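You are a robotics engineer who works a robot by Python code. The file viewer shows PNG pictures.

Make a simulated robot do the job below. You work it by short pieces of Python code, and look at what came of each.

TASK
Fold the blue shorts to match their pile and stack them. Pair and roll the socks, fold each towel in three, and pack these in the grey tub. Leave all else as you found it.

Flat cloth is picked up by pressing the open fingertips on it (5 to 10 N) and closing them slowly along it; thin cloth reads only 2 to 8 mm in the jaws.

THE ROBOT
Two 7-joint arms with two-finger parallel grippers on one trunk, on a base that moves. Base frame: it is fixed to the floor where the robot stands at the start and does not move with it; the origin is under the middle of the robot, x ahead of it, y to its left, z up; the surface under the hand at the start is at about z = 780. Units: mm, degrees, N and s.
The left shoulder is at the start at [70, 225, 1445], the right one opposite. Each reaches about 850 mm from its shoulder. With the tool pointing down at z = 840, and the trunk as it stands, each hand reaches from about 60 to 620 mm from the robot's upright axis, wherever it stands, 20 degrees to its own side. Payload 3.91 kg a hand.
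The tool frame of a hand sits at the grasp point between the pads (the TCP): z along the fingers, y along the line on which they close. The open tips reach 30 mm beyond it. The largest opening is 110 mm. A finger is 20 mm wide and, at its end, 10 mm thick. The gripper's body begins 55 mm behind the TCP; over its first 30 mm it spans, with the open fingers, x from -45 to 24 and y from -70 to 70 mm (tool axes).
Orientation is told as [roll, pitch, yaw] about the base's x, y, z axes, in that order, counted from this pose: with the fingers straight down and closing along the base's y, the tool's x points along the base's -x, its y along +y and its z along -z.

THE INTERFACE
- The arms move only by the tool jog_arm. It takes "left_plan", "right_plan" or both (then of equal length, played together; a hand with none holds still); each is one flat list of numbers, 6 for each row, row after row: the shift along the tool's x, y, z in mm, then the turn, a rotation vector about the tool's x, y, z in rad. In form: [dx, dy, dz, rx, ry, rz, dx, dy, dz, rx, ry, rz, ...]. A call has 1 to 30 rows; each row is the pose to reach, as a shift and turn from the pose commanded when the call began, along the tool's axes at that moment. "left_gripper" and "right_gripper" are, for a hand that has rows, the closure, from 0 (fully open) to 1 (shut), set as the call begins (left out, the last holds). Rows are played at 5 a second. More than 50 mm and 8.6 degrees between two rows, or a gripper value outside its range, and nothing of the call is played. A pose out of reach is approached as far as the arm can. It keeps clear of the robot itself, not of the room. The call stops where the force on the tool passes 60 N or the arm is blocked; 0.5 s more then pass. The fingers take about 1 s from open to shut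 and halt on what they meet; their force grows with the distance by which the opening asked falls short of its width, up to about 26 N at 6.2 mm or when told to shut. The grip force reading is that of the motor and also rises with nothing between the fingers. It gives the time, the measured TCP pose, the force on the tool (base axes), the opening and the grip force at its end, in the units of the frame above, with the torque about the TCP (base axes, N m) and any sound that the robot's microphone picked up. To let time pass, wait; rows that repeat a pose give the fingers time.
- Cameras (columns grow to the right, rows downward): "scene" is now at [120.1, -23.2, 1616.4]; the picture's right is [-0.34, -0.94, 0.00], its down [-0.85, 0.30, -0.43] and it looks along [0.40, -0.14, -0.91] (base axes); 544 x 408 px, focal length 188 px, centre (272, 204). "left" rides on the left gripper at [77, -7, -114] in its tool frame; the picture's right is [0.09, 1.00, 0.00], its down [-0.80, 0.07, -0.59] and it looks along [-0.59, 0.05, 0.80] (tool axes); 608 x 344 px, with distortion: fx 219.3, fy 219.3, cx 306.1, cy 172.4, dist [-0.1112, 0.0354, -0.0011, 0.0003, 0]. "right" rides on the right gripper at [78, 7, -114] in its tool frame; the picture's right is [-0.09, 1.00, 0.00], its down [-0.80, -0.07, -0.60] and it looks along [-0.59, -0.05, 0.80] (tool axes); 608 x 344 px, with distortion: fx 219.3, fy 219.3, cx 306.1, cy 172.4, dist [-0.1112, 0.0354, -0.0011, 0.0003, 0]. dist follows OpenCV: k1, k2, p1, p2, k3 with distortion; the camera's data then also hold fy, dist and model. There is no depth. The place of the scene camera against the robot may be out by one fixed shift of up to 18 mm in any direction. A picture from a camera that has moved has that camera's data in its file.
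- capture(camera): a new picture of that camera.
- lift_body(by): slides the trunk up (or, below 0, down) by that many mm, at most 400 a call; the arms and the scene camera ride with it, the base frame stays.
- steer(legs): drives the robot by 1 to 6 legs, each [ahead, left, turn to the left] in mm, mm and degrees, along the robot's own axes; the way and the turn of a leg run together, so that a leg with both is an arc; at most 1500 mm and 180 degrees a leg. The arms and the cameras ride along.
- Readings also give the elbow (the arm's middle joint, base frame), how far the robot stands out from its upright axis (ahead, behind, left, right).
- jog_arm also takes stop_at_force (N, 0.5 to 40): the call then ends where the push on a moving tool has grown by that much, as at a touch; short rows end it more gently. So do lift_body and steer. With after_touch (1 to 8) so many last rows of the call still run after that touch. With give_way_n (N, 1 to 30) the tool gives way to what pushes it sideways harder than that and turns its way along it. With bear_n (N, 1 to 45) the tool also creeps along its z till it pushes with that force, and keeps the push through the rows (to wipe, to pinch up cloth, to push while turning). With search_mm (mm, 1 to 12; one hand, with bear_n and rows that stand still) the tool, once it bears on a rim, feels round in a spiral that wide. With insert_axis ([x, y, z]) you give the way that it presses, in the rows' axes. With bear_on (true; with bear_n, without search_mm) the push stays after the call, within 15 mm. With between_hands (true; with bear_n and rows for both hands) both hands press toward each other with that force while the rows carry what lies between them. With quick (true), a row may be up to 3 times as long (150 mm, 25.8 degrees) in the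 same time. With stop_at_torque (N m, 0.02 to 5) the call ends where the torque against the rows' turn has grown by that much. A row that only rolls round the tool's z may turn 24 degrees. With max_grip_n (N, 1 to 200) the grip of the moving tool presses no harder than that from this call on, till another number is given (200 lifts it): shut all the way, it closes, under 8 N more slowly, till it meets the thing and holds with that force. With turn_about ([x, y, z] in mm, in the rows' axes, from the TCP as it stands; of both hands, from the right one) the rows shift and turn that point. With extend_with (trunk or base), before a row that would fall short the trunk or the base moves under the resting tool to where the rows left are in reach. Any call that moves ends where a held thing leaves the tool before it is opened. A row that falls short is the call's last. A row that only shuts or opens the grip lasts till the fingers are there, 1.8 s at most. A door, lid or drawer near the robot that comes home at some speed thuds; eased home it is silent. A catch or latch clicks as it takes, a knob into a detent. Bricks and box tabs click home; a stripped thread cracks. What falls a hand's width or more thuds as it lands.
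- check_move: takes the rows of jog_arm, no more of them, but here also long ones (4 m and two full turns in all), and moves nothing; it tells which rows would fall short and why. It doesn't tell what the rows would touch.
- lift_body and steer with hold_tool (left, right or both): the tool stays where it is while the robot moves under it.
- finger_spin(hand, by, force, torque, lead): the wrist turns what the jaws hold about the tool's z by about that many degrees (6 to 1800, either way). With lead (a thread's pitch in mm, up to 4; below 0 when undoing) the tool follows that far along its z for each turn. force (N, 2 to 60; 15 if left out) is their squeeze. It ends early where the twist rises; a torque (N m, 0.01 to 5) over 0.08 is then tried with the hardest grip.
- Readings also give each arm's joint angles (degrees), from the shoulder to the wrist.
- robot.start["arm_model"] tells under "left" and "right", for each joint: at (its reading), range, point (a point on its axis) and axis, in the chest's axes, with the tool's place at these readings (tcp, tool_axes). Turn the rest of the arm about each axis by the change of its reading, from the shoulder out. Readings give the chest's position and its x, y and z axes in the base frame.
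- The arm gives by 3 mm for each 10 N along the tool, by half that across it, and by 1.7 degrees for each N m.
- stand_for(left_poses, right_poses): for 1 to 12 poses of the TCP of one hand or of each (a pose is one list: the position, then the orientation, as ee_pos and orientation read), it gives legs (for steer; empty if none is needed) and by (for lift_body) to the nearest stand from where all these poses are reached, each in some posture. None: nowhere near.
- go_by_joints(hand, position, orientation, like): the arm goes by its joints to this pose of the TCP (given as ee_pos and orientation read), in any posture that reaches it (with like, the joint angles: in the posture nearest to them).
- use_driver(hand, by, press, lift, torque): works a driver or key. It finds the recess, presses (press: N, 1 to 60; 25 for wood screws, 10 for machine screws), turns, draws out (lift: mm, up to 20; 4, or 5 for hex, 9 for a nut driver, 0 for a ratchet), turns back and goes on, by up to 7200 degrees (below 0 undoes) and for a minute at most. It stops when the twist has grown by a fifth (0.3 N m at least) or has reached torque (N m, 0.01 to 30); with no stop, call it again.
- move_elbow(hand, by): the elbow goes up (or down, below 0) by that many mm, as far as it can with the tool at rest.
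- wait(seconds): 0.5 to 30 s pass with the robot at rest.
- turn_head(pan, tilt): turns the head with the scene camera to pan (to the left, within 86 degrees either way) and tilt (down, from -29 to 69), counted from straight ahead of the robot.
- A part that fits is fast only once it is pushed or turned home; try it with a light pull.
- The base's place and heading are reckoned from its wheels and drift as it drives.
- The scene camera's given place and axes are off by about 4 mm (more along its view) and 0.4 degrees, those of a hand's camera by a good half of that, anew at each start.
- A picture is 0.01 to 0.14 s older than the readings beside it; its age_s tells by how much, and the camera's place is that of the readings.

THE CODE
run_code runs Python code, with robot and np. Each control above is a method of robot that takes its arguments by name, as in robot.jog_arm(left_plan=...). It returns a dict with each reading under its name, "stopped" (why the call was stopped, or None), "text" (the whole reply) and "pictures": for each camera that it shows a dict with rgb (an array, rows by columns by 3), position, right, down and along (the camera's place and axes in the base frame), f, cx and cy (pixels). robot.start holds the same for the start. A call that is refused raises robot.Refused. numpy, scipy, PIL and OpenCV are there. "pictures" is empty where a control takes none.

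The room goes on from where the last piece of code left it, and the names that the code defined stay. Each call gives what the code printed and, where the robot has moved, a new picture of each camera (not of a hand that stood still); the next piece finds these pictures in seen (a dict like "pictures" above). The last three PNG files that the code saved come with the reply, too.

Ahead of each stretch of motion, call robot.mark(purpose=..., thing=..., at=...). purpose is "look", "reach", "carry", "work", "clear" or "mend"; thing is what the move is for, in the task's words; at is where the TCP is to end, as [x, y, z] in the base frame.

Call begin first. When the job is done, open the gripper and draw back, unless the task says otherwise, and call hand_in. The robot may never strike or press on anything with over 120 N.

Request:
begin()

```text
The code runs in /workdir/runs/start0.
t: 0.0
left_ee_pos: [488.2, 199.7, 930.4]
left_orientation: [0.0, 0.1, -0.1]
left_wrist_force: [0.0, 0.0, 0.0]
left_torque: [0.0, 0.0, 0.0]
left_grip_width: 110.0
left_grip_force: 0.2
left_joint angles: [7.1, -0.3, -2.7, 81.7, -4.4, -88.7, 7.0]
left_elbow: [127.0, 223.0, 1150.0]
right_ee_pos: [407.3, -175.4, 982.7]
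right_orientation: [0.0, 0.1, 0.0]
right_wrist_force: [0.0, 0.0, 0.0]
right_torque: [0.0, 0.0, 0.0]
right_grip_width: 110.0
right_grip_force: 0.1
right_joint angles: [-7.8, -1.5, -3.9, 105.5, -14.7, -97.9, 18.1]
right_elbow: [49.0, -216.0, 1145.0]
trunk travel left (down, up): [-940.0, 0.0]
robot x, y, heading: [-0.4, 3.5, 0.1]
stands out: [530.0, 260.0, 280.0, 280.0]
chest position: [4.2, 0.1, 1444.8]
chest axes: [[1.0, 0.0, -0.0029], [0.0, 1.0, -0.0001], [0.0029, 0.0001, 1.0]]
head pan, tilt: [-19.6, 64.7]
at 0 s; pictures: scene, right, left
```

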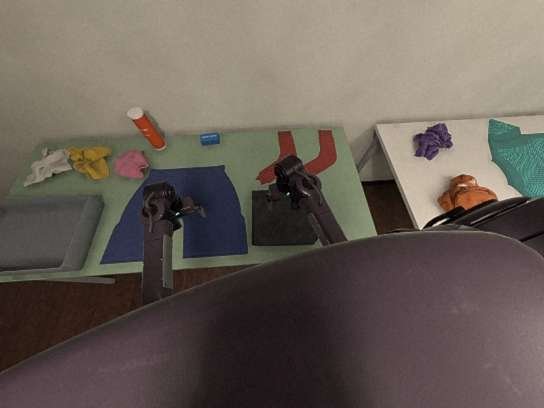

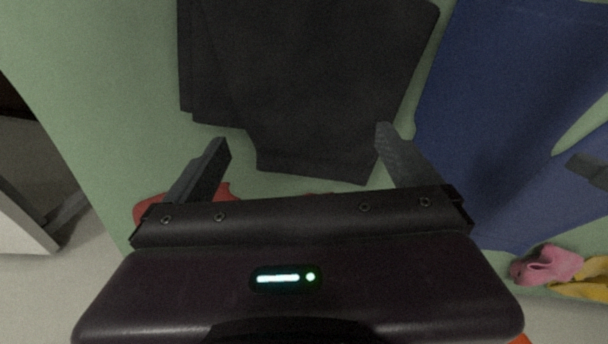

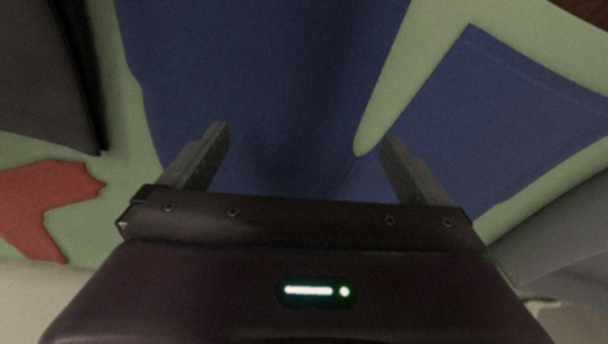

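```python
from PIL import Image
import cv2, json
print(robot.start.keys())
P=robot.start['pictures']
for k,v in P.items():
    print(k,{a:(b if a!='rgb' else b.shape) for a,b in v.items()})
def save(img,name,scale=3,box=None):
    if box is not None:
        img=img[box[1]:box[3],box[0]:box[2]]
    im=cv2.resize(img,None,fx=scale,fy=scale,interpolation=cv2.INTER_CUBIC)
    Image.fromarray(im).save(name)
save(P['scene']['rgb'],'s0.png',4,(0,90,400,300))
save(P['right']['rgb'],'r0.png',2)
print(robot.start['arm_model'])
print([m for m in dir(robot) if not m.startswith('_')])
```

```text
dict_keys(['stopped', 'text', 't', 'left_ee_pos', 'left_orientation', 'left_wrist_force', 'left_torque', 'left_grip_width', 'left_grip_force', 'left_joint angles', 'left_elbow', 'right_ee_pos', 'right_orientation', 'right_wrist_force', 'right_torque', 'right_grip_width', 'right_grip_force', 'right_joint angles', 'right_elbow', 'trunk travel left (down, up)', 'robot x, y, heading', 'stands out', 'chest position', 'chest axes', 'head pan, tilt', 'pictures', 'arm_model'])
scene {'position': array([ 120.1,  -23.2, 1616.4]), 'right': array([-0.3352, -0.9421,  0.001 ]), 'down': array([-0.8529,  0.303 , -0.4251]), 'along': array([ 0.4002, -0.1434, -0.9051]), 'f': 187.8, 'cx': 272.0, 'cy': 204.0, 'age_s': 0.044, 'rgb': (408, 544, 3)}
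right {'position': array([ 329.6, -168.5, 1096.8]), 'right': array([8.90e-02, 9.96e-01, 3.00e-04]), 'down': array([ 0.8027, -0.0718,  0.5921]), 'along': array([ 0.5898, -0.0525, -0.8059]), 'f': 219.3, 'cx': 306.1, 'cy': 172.4, 'fy': 219.3, 'dist': array([-0.1112,  0.0354, -0.0011,  0.0003,  0.    ]), 'model': 'radial', 'age_s': 0.045, 'rgb': (344, 608, 3)}
left {'position': array([ 410.6,  193.1, 1044.4]), 'right': array([-8.580e-02,  9.963e-01,  3.000e-04]), 'down': array([0.8036, 0.069 , 0.5911]), 'along': array([ 0.5889,  0.051 , -0.8066]), 'f': 219.3, 'cx': 306.1, 'cy': 172.4, 'fy': 219.3, 'dist': array([-0.1112,  0.0354, -0.0011,  0.0003,  0.    ]), 'model': 'radial', 'age_s': 0.025, 'rgb': (344, 608, 3)}
{'left': {'at': [7.08, -0.27, -2.73, 81.68, -4.38, -88.72, 7.04], 'range': [[-66.0, 170.0], [-23.0, 147.0], [-147.0, 147.0], [2.0, 144.0], [-84.0, 84.0], [-115.0, 115.0], [-172.0, 172.0]], 'point': [[65.8, 154.9, 0.4], [65.8, 224.9, 0.4], [77.1, 224.5, -88.9], [123.4, 222.6, -294.7], [407.7, 209.0, -320.0], [482.1, 199.7, -321.4], [482.3, 199.7, -376.4]], 'axis': [[0.0, -1.0, -0.0001], [0.992, 0.0, 0.1261], [-0.1261, 0.0046, 0.992], [-0.0478, -0.9989, -0.0014], [0.0186, -0.0023, 0.9998], [-0.1238, -0.9923, 0.0], [-0.0036, 0.0005, 1.0]], 'slides': [False, False, False, False, False, False, False], 'tcp': [482.8, 199.6, -511.4], 'tool_axes': [[-1.0, 0.0013, -0.0036], [0.0013, 1.0, -0.0005], [0.0036, -0.0005, -1.0]]}, 'right': {'at': [-7.84, -1.47, -3.85, 105.45, -14.66, -97.87, 18.14], 'range': [[-66.0, 170.0], [-23.0, 147.0], [-147.0, 147.0], [2.0, 144.0], [-84.0, 84.0], [-115.0, 115.0], [-172.0, 172.0]], 'point': [[65.8, -155.1, 0.4], [65.8, -225.1, 0.4], [53.8, -222.8, -88.8], [45.5, -216.0, -299.5], [330.0, -198.7, -280.2], [400.6, -175.5, -269.5], [400.9, -175.5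, -324.5]], 'axis': [[0.0, -1.0, -0.0001], [-0.9911, 0.0, 0.1335], [-0.1334, 0.0257, -0.9907], [0.0632, -0.9974, -0.0344], [0.1349, 0.0426, -0.9899], [0.3114, -0.9503, 0.0015], [0.0049, 0.0, -1.0]], 'slides': [False, False, False, False, False, False, False], 'tcp': [401.5, -175.5, -459.5], 'tool_axes': [[-1.0, -0.0001, -0.0049], [-0.0001, 1.0, 0.0], [0.0049, 0.0, -1.0]]}}
['Refused', 'start']
at 0 s; pictures: s0.png, r0.png
```

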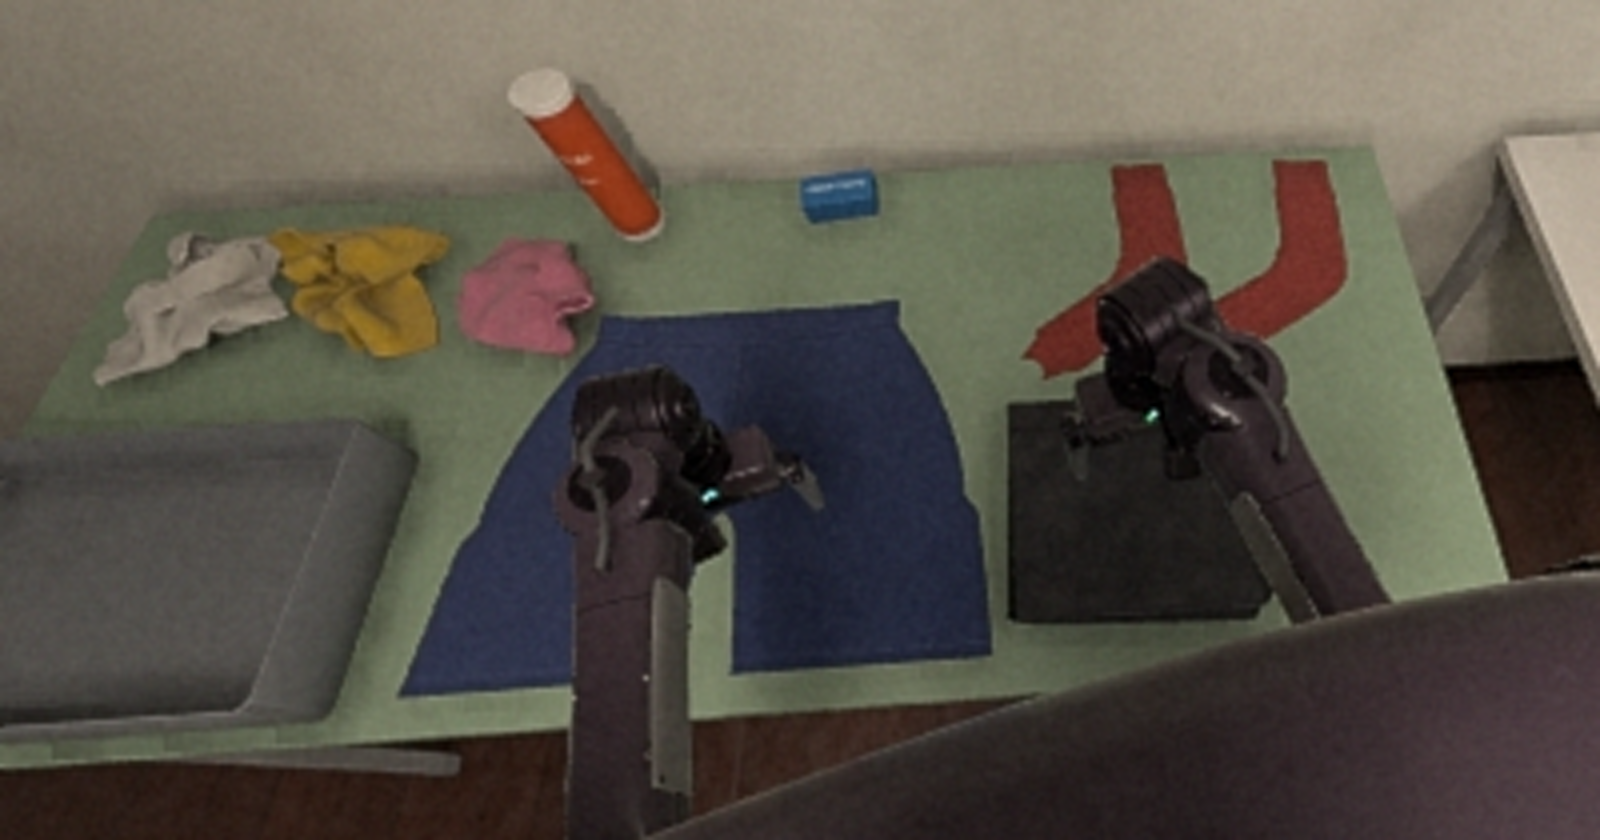

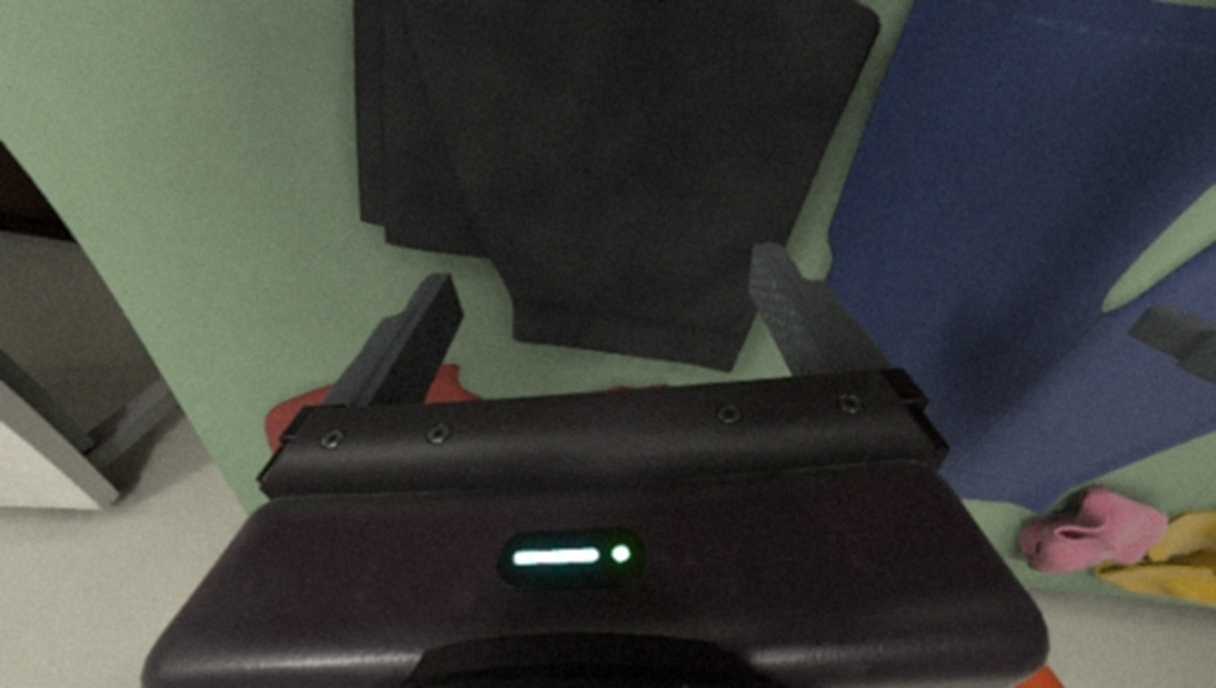

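```python
from scipy.spatial.transform import Rotation as Rot
def proj(cam,X):
    X=np.asarray(X,float); d=X-cam['position']
    x=d@cam['right']; y=d@cam['down']; z=d@cam['along']
    z=np.where(z<1e-3,np.nan,z)
    x=x/z;y=y/z
    if 'dist' in cam and cam['dist'] is not None:
        k1,k2,p1,p2,k3=cam['dist']; r2=x*x+y*y
        bad=r2>4.0
        f=1+k1*r2+k2*r2**2+k3*r2**3
        xd=x*f+2*p1*x*y+p2*(r2+2*x*x); yd=y*f+p1*(r2+2*y*y)+2*p2*x*y
        x=np.where(bad,np.nan,xd);y=np.where(bad,np.nan,yd)
    return np.stack([cam['cx']+cam['f']*x,cam['cy']+cam.get('fy',cam['f'])*y],-1)
def ray(cam,u,v):
    x=(u-cam['cx'])/cam['f'];y=(v-cam['cy'])/cam.get('fy',cam['f'])
    if 'dist' in cam and cam['dist'] is not None:
        K=np.array([[cam['f'],0,cam['cx']],[0,cam['fy'],cam['cy']],[0,0,1]])
        p=cv2.undistortPointsIter(np.array([[[u,v]]],float),K,np.array(cam['dist']),None,None,(cv2.TERM_CRITERIA_COUNT|cv2.TERM_CRITERIA_EPS,100,1e-9))[0,0]
        x,y=p
    d=cam['right']*x+cam['down']*y+cam['along']
    return d/np.linalg.norm(d)
def unproj(cam,u,v,z=780):
    d=ray(cam,u,v); t=(z-cam['position'][2])/d[2]
    return cam['position']+t*d
def tri(obs):
    A=np.zeros((3,3));b=np.zeros(3)
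    for cam,u,v in obs:
        d=ray(cam,u,v);M=np.eye(3)-np.outer(d,d);A+=M;b+=M@cam['position']
    X=np.linalg.solve(A,b)
    return X,[np.round(proj(c,X)-[u,v],1) for c,u,v in obs]
def ortho(cam,xr,yr,z=780,s=1.0,name=None,grid=50,gain=1.0,gamma=1.0,pts=None,polys=None):
    # picture: up=+x, left=+y
    xs=np.arange(xr[1],xr[0],-1/s); ys=np.arange(yr[1],yr[0],-1/s)
    Y,X=np.meshgrid(ys,xs)
    uv=proj(cam,np.stack([X,Y,np.full_like(X,z)],-1))
    uv=np.nan_to_num(uv,nan=-10).astype(np.float32)
    im=cv2.remap(cam['rgb'],uv[...,0],uv[...,1],cv2.INTER_CUBIC)
    im=(np.clip((im/255.*gain),0,1)**gamma*255).astype(np.uint8)
    raw=im.copy()
    if grid:
        ov=im.copy()
        for x in np.arange(np.ceil(xr[0]/grid)*grid,xr[1],grid):
            r=int((xr[1]-x)*s);cv2.line(ov,(0,r),(im.shape[1],r),(255,255,255),1)
        for y in np.arange(np.ceil(yr[0]/grid)*grid,yr[1],grid):
            c=int((yr[1]-y)*s);cv2.line(ov,(c,0),(c,im.shape[0]),(255,255,255),1)
        im=cv2.addWeighted(ov,0.22,im,0.78,0)
        for x in np.arange(np.ceil(xr[0]/grid)*grid,xr[1],grid):
            r=int((xr[1]-x)*s);cv2.putText(im,str(int(x)),(2,r-2),0,0.4,(255,255,0),1)
        for y in np.arange(np.ceil(yr[0]/grid)*grid,yr[1],grid):
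            c=int((yr[1]-y)*s);cv2.putText(im,str(int(y)),(c+2,12),0,0.4,(255,255,0),1)
    if pts is not None:
        for p in pts:
            cv2.circle(im,(int((yr[1]-p[1])*s),int((xr[1]-p[0])*s)),4,(255,0,255),1)
    if polys is not None:
        for pl in polys:
            q=np.array([[(yr[1]-p[1])*s,(xr[1]-p[0])*s] for p in pl]).astype(np.int32)
            cv2.polylines(im,[q],True,(0,255,255),1)
    if name: Image.fromarray(im).save(name)
    return raw
S0=P['scene']
_=ortho(S0,(50,1150),(-650,1250),780,0.85,'o0.png',100,1.3)
save(S0['rgb'],'s1.png',6,(360,90,544,250))
_=ortho(P['right'],(150,750),(-450,250),785,1.6,'o1.png',50,2.0,0.8)
```

```text
at 0 s; pictures: o0.png, s1.png, o1.png
```

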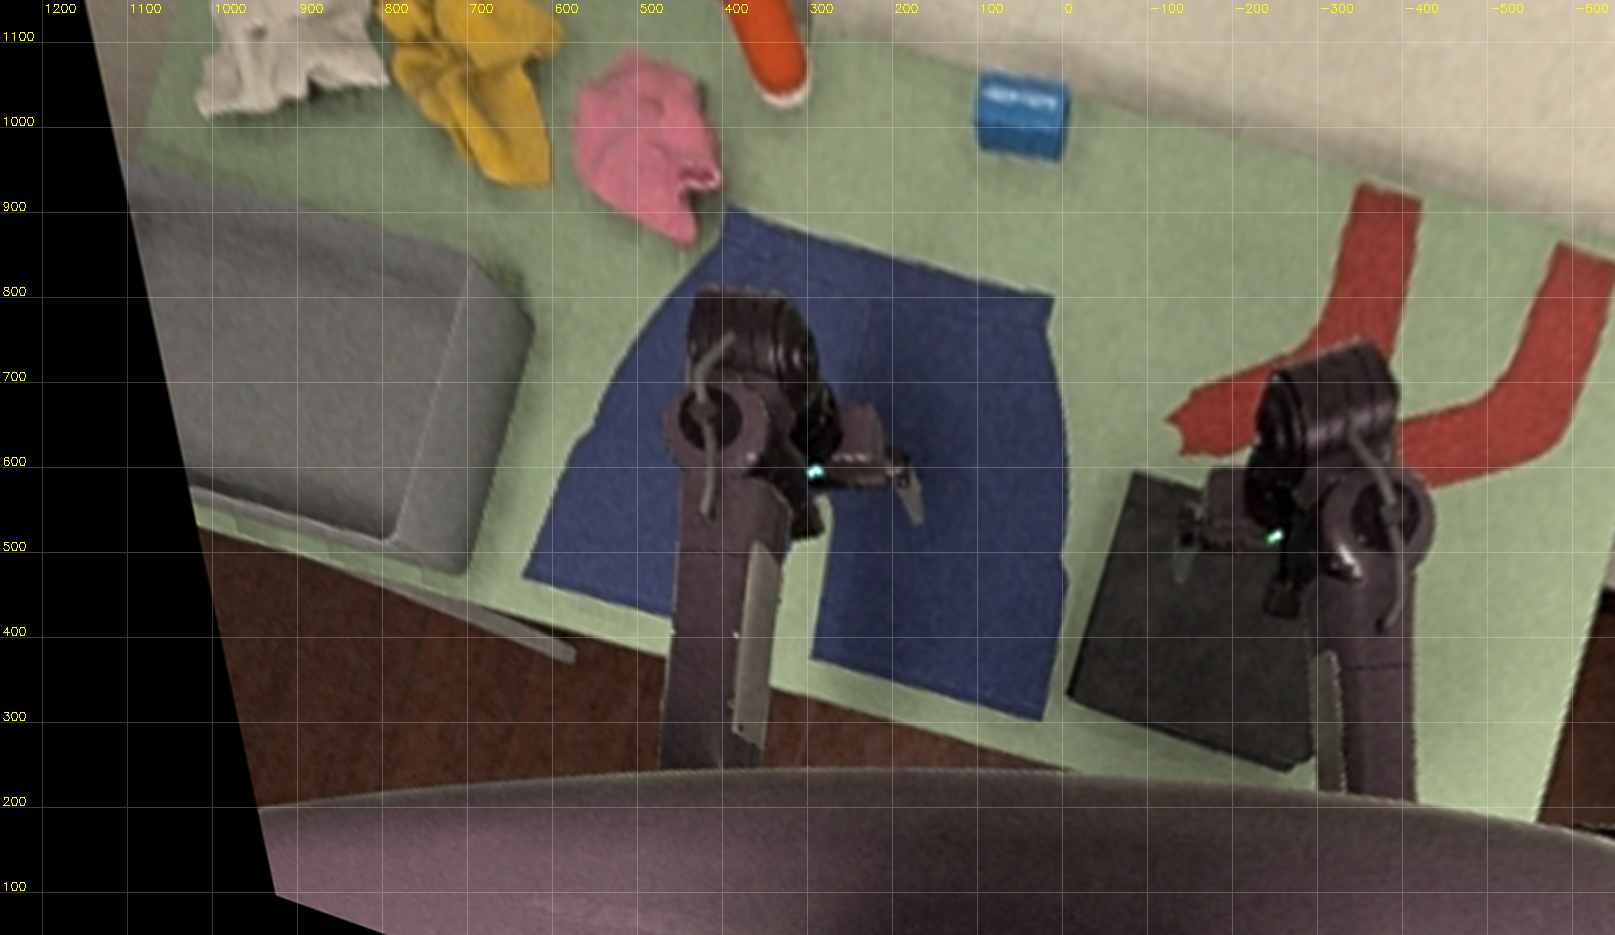

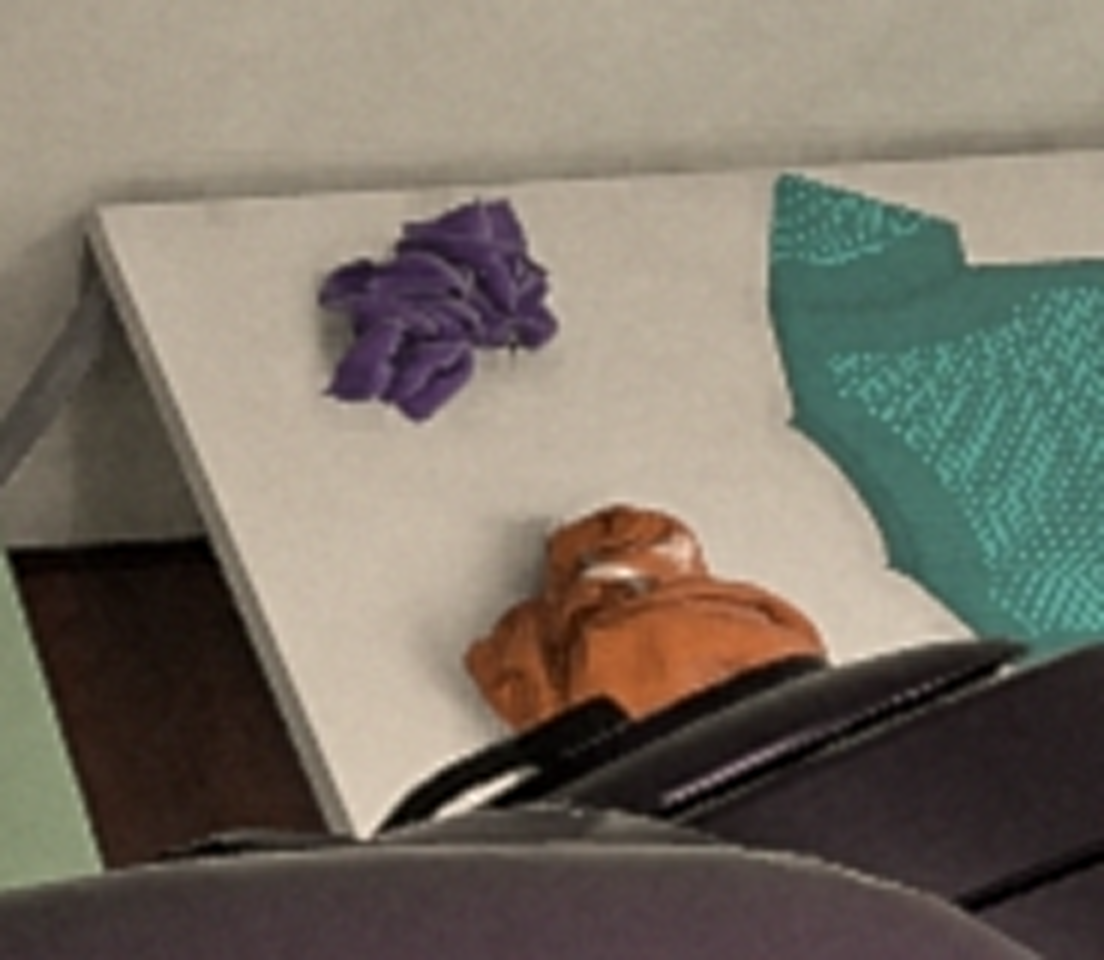

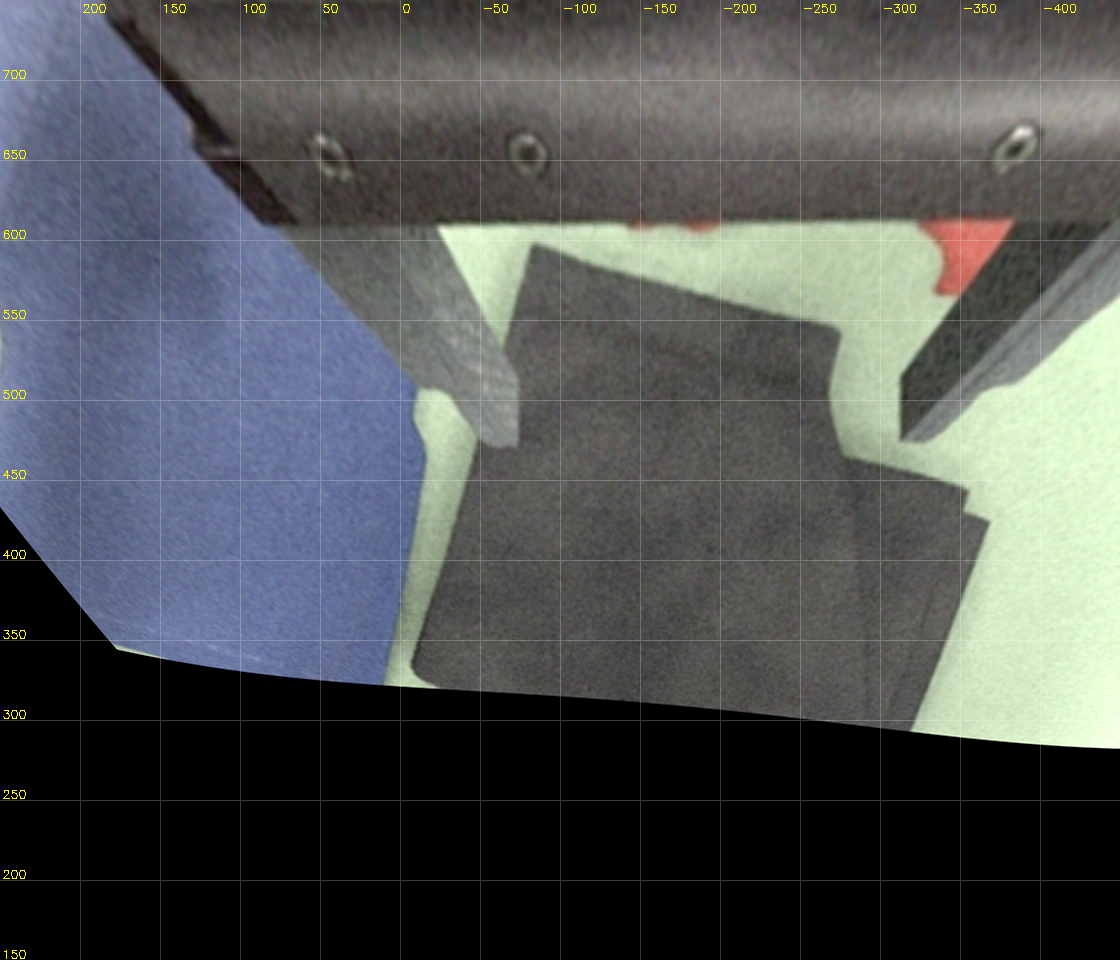

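```python
robot.mark(purpose="look",thing="towels and grey tub",at=[488,200,930])
r=robot.turn_head(pan=35,tilt=45)
print(r['text'])
def cap(c,n=6):
    ims=[];
    for i in range(n):
        p=robot.capture(camera=c)
        p=p['pictures'][c]
        ims.append(p['rgb'].astype(float))
    p=dict(p);p['rgb']=np.clip(np.mean(ims,0)+0.5,0,255).astype(np.uint8)
    return p
S1=cap('scene')
save(S1['rgb'],'s1.png',3)
```

```text
t: 1.6
left_ee_pos: [488.3, 200.1, 930.6]
left_orientation: [0.0, 0.2, -0.1]
left_wrist_force: [0.3, 1.3, 0.7]
left_torque: [-0.16, 0.01, -0.05]
left_grip_width: 110.0
left_grip_force: 0.0
left_joint angles: [7.1, -0.3, -2.7, 81.7, -4.4, -88.8, 7.0]
left_elbow: [127.0, 223.0, 1150.0]
right_ee_pos: [407.4, -175.0, 983.1]
right_orientation: [0.0, 0.1, 0.0]
right_wrist_force: [-0.3, 0.1, -0.6]
right_torque: [-0.02, -0.02, -0.02]
right_grip_width: 110.0
right_grip_force: 0.0
right_joint angles: [-7.8, -1.5, -3.9, 105.4, -14.6, -98.0, 18.2]
right_elbow: [49.0, -216.0, 1145.0]
trunk travel left (down, up): [-940.0, 0.0]
robot x, y, heading: [-0.4, 3.5, 0.1]
stands out: [530.0, 260.0, 280.0, 280.0]
chest position: [4.3, 0.1, 1444.8]
chest axes: [[1.0, 0.0, -0.003], [0.0, 1.0, -0.0001], [0.003, 0.0001, 1.0]]
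head pan, tilt: [34.9, 45.0]
at 2 s; pictures: scene, s1.png
```

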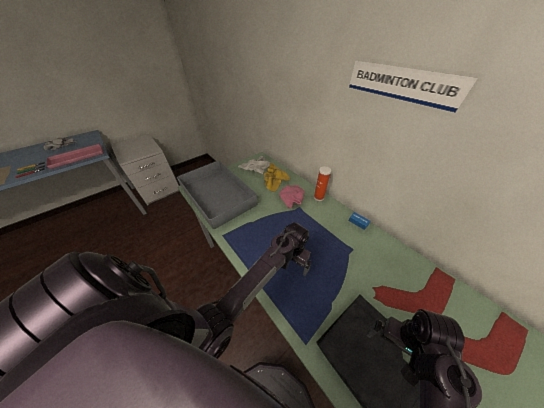

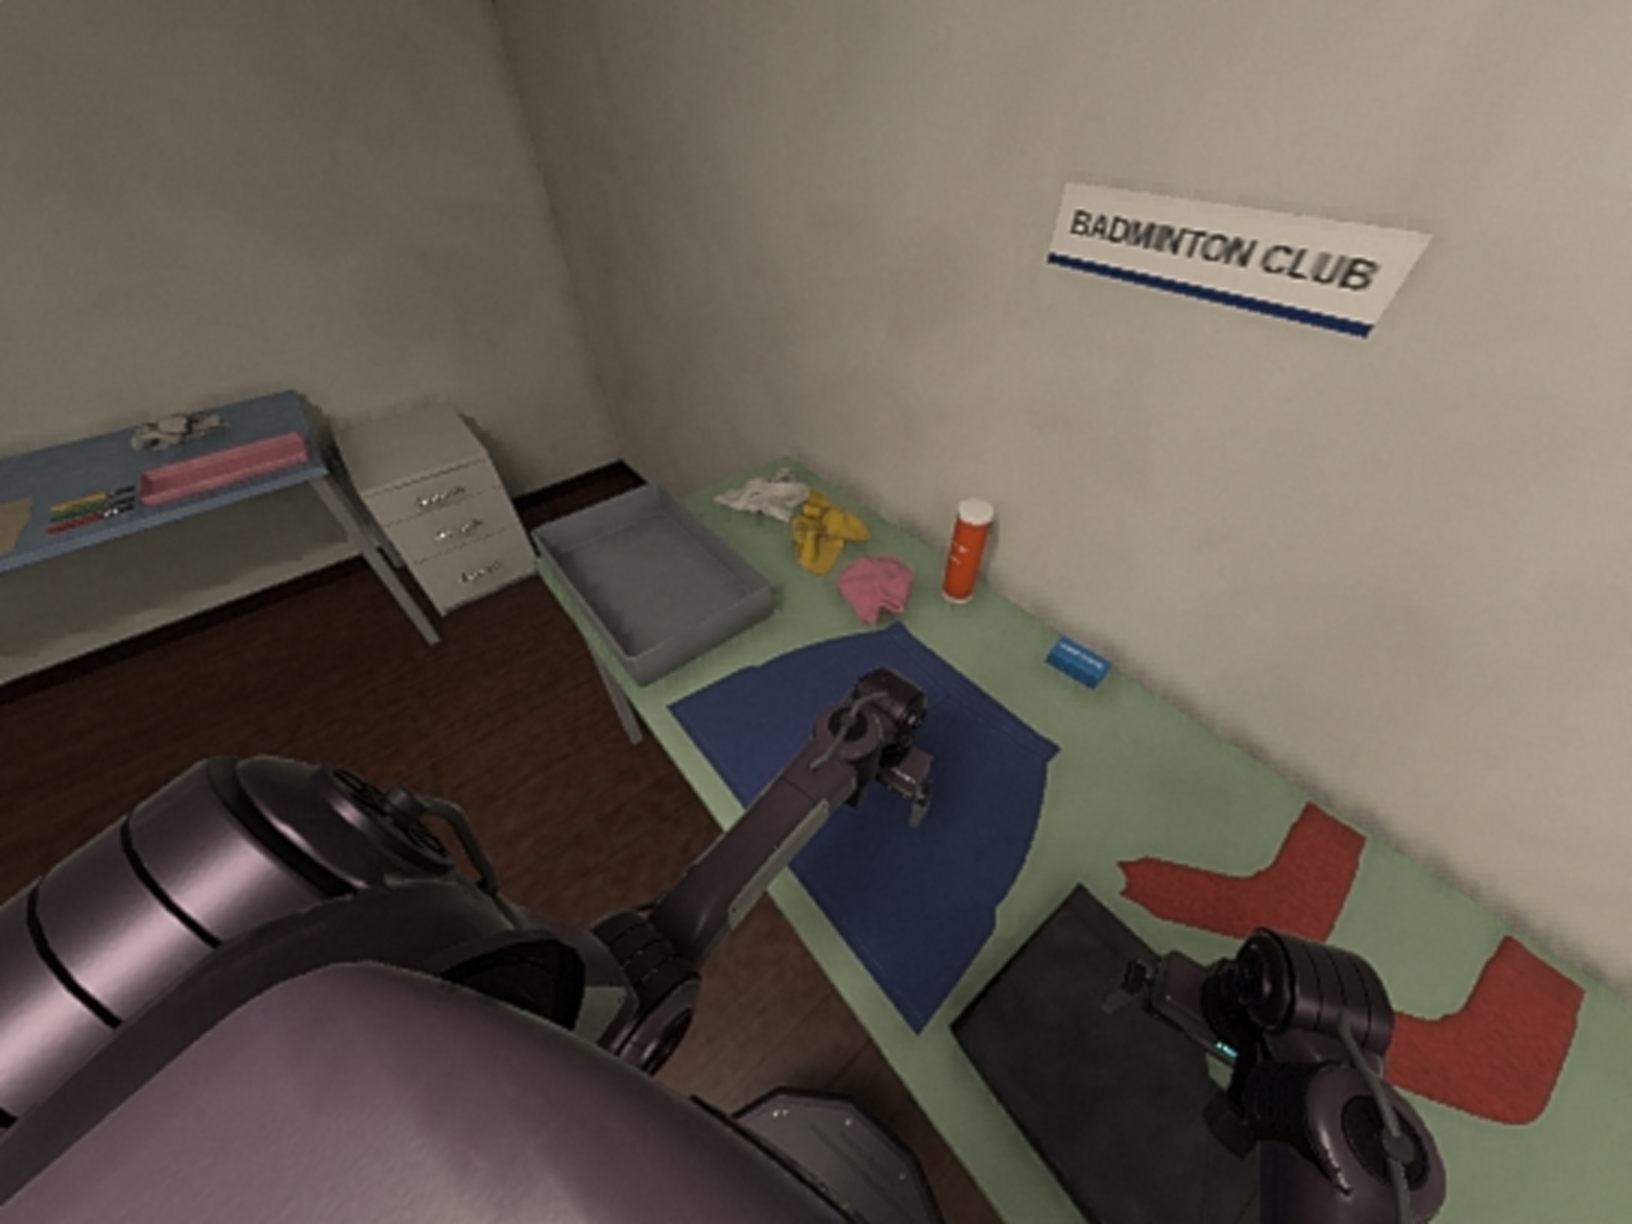

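```python
# table edges from S0
for (u,v) in [(10/4,90+768/4),(1030/4,90+696/4),(1372/4,90+146/4),(155/4,90+214/4),(1508/4,90+578/4)]:
    print(unproj(S0,u,v))
a=unproj(S0,10/4,90+768/4);b=unproj(S0,1030/4,90+696/4);print(np.degrees(np.arctan2(a[0]-b[0],a[1]-b[1])))
a=unproj(S0,155/4,90+214/4);b=unproj(S0,1372/4,90+146/4);print(np.degrees(np.arctan2(a[0]-b[0],a[1]-b[1])))
TH=-15.5
def Rz(d): return Rot.from_euler('z',d,degrees=True).as_matrix()
RT=Rz(TH)
def T2B(p): return RT@np.asarray(p,float)
def B2T(p): return RT.T@np.asarray(p,float)
def camT(c):
    d=dict(c)
    for k in ['position','right','down','along']: d[k]=RT.T@np.asarray(c[k])
    return d
_=ortho(camT(S1),(150,1150),(-650,1500),780,0.75,'o0.png',100,1.3)
save(S1['rgb'],'s1.png',10,(225,145,345,215))
_=ortho(camT(S0),(150,1150),(-650,1500),780,0.75,'o1.png',100,1.3)
```

```text
[ 527.05460735 1007.26277532  780.        ]
[243.50307109  -2.1938538  780.        ]
[ 837.39604075 -739.54343723  780.        ]
[1306.42241708  986.80009206  780.        ]
[ 183.90609145 -556.63411378  780.        ]
15.689798456064004
15.199666828249274
at 2 s; pictures: o0.png, s1.png, o1.png
```

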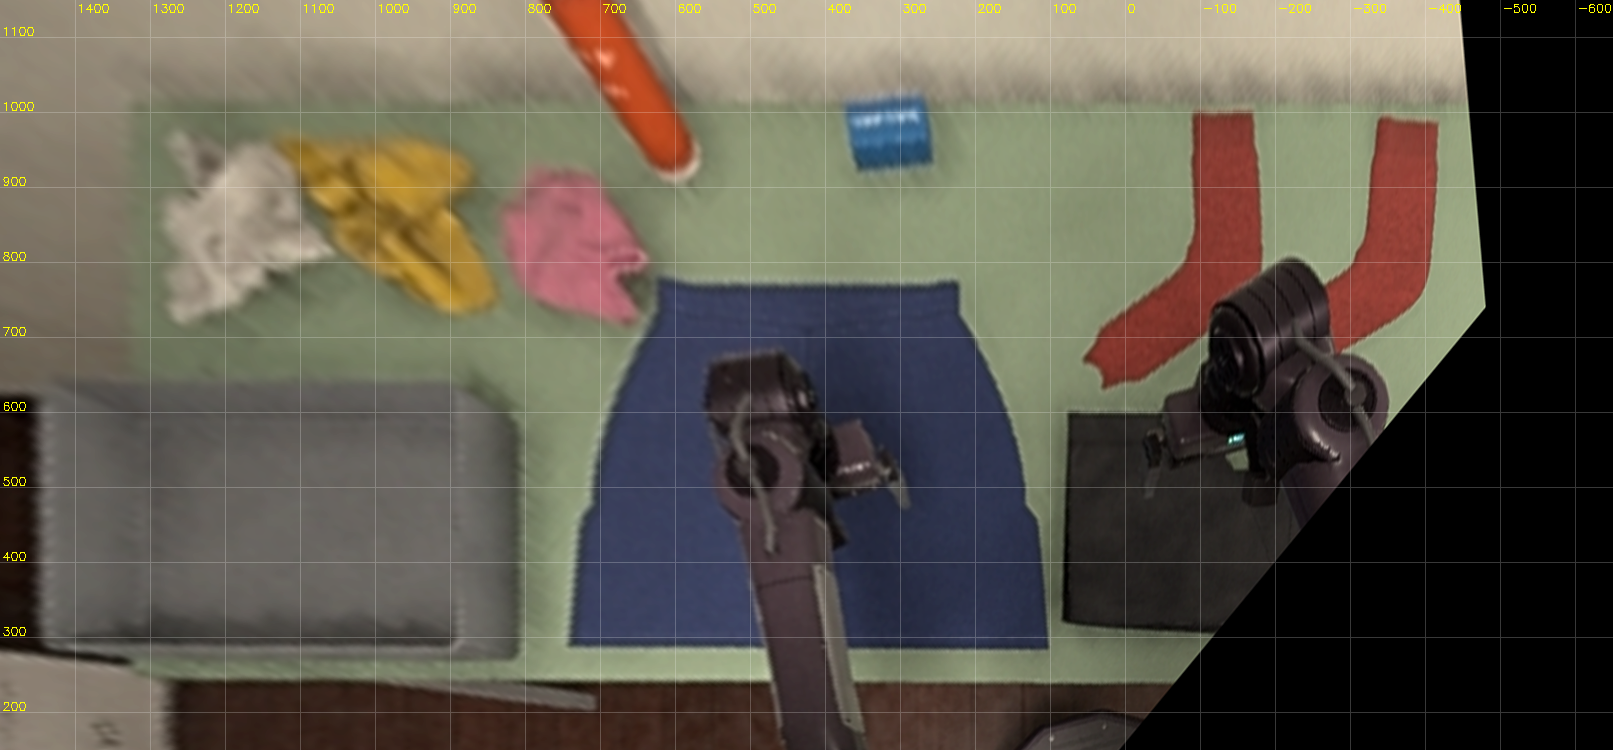

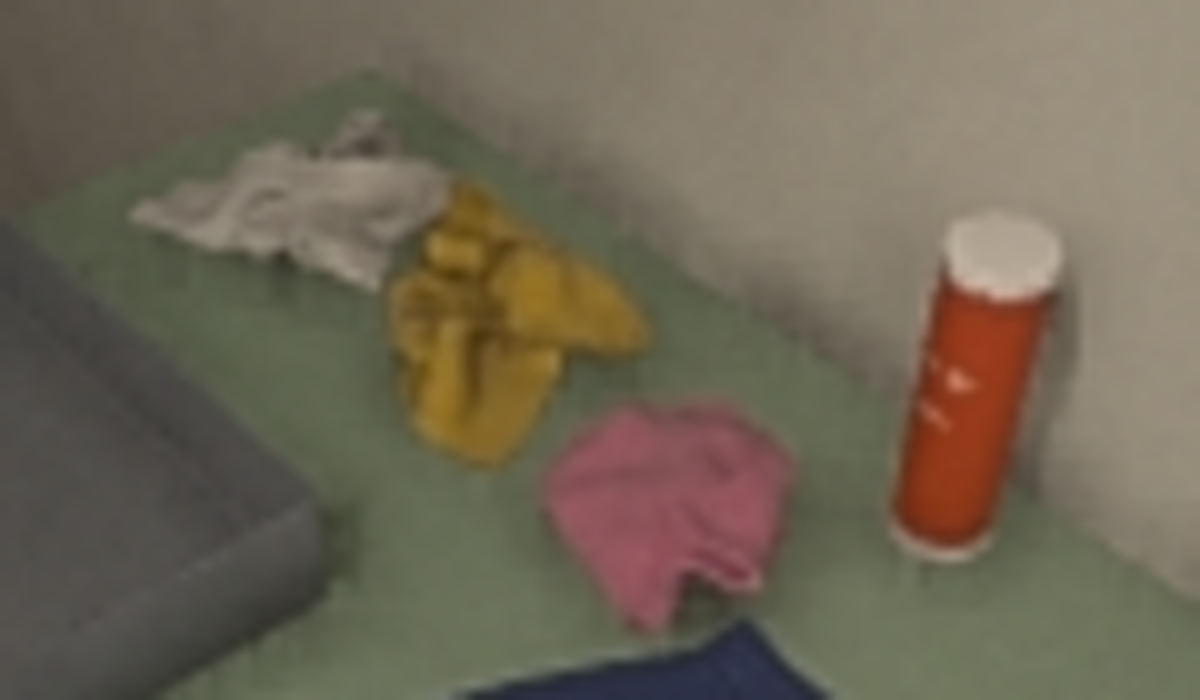

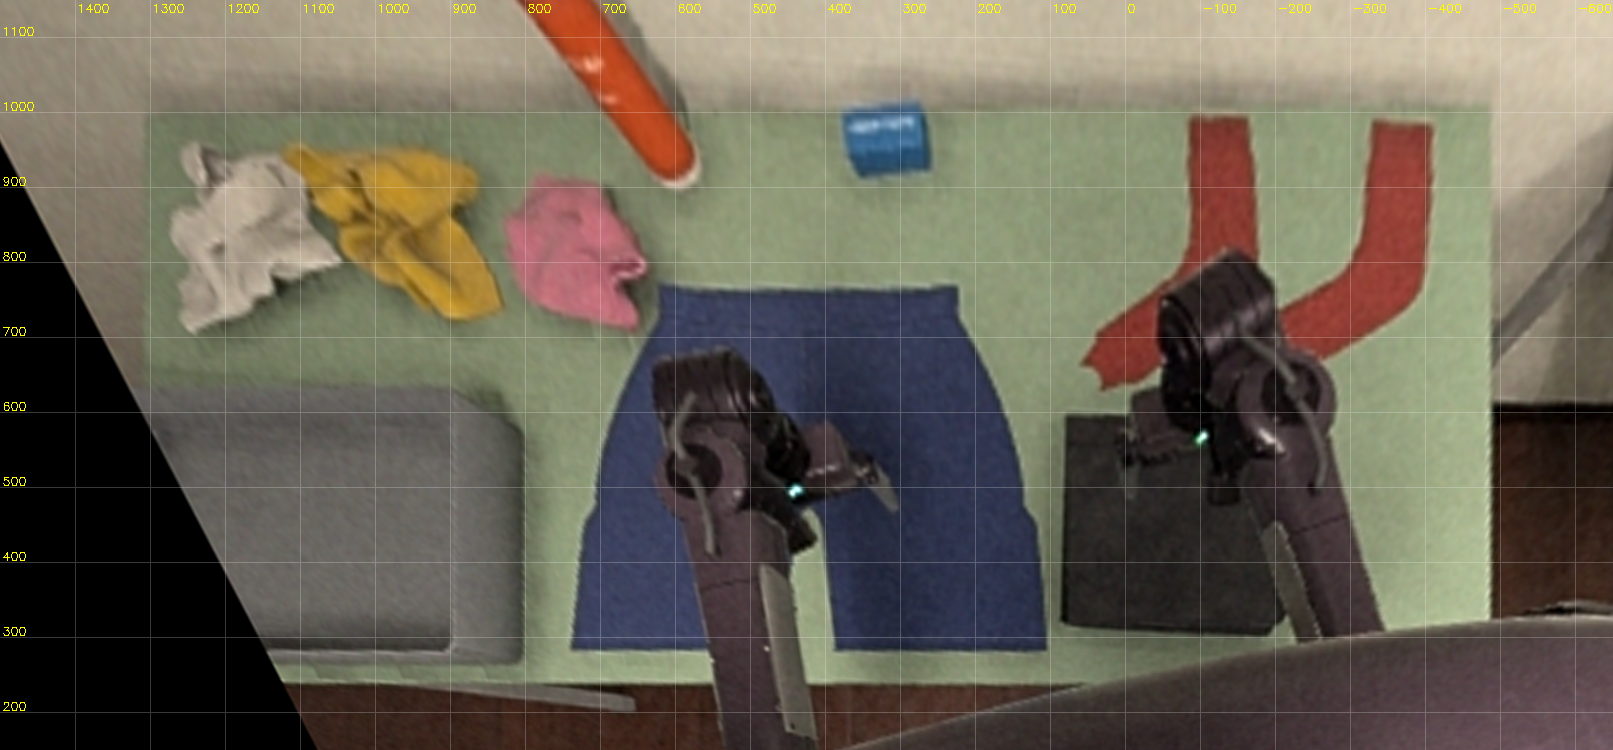

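```python
R1=cap('right',16);L1=cap('left',16)
def enh(img,lo,hi):
    return (np.clip((img.astype(float)-lo)/(hi-lo),0,1)*255).astype(np.uint8)
save(enh(R1['rgb'],15,75),'r0.png',4,(150,0,470,210))
save(enh(L1['rgb'],5,100),'l0.png',6,(0,0,170,180))
_=ortho(camT(R1),(250,700),(-350,250),788,2.2,'o1.png',50,3.0,1.0)
```

```text
at 2 s; pictures: r0.png, l0.png, o1.png
```

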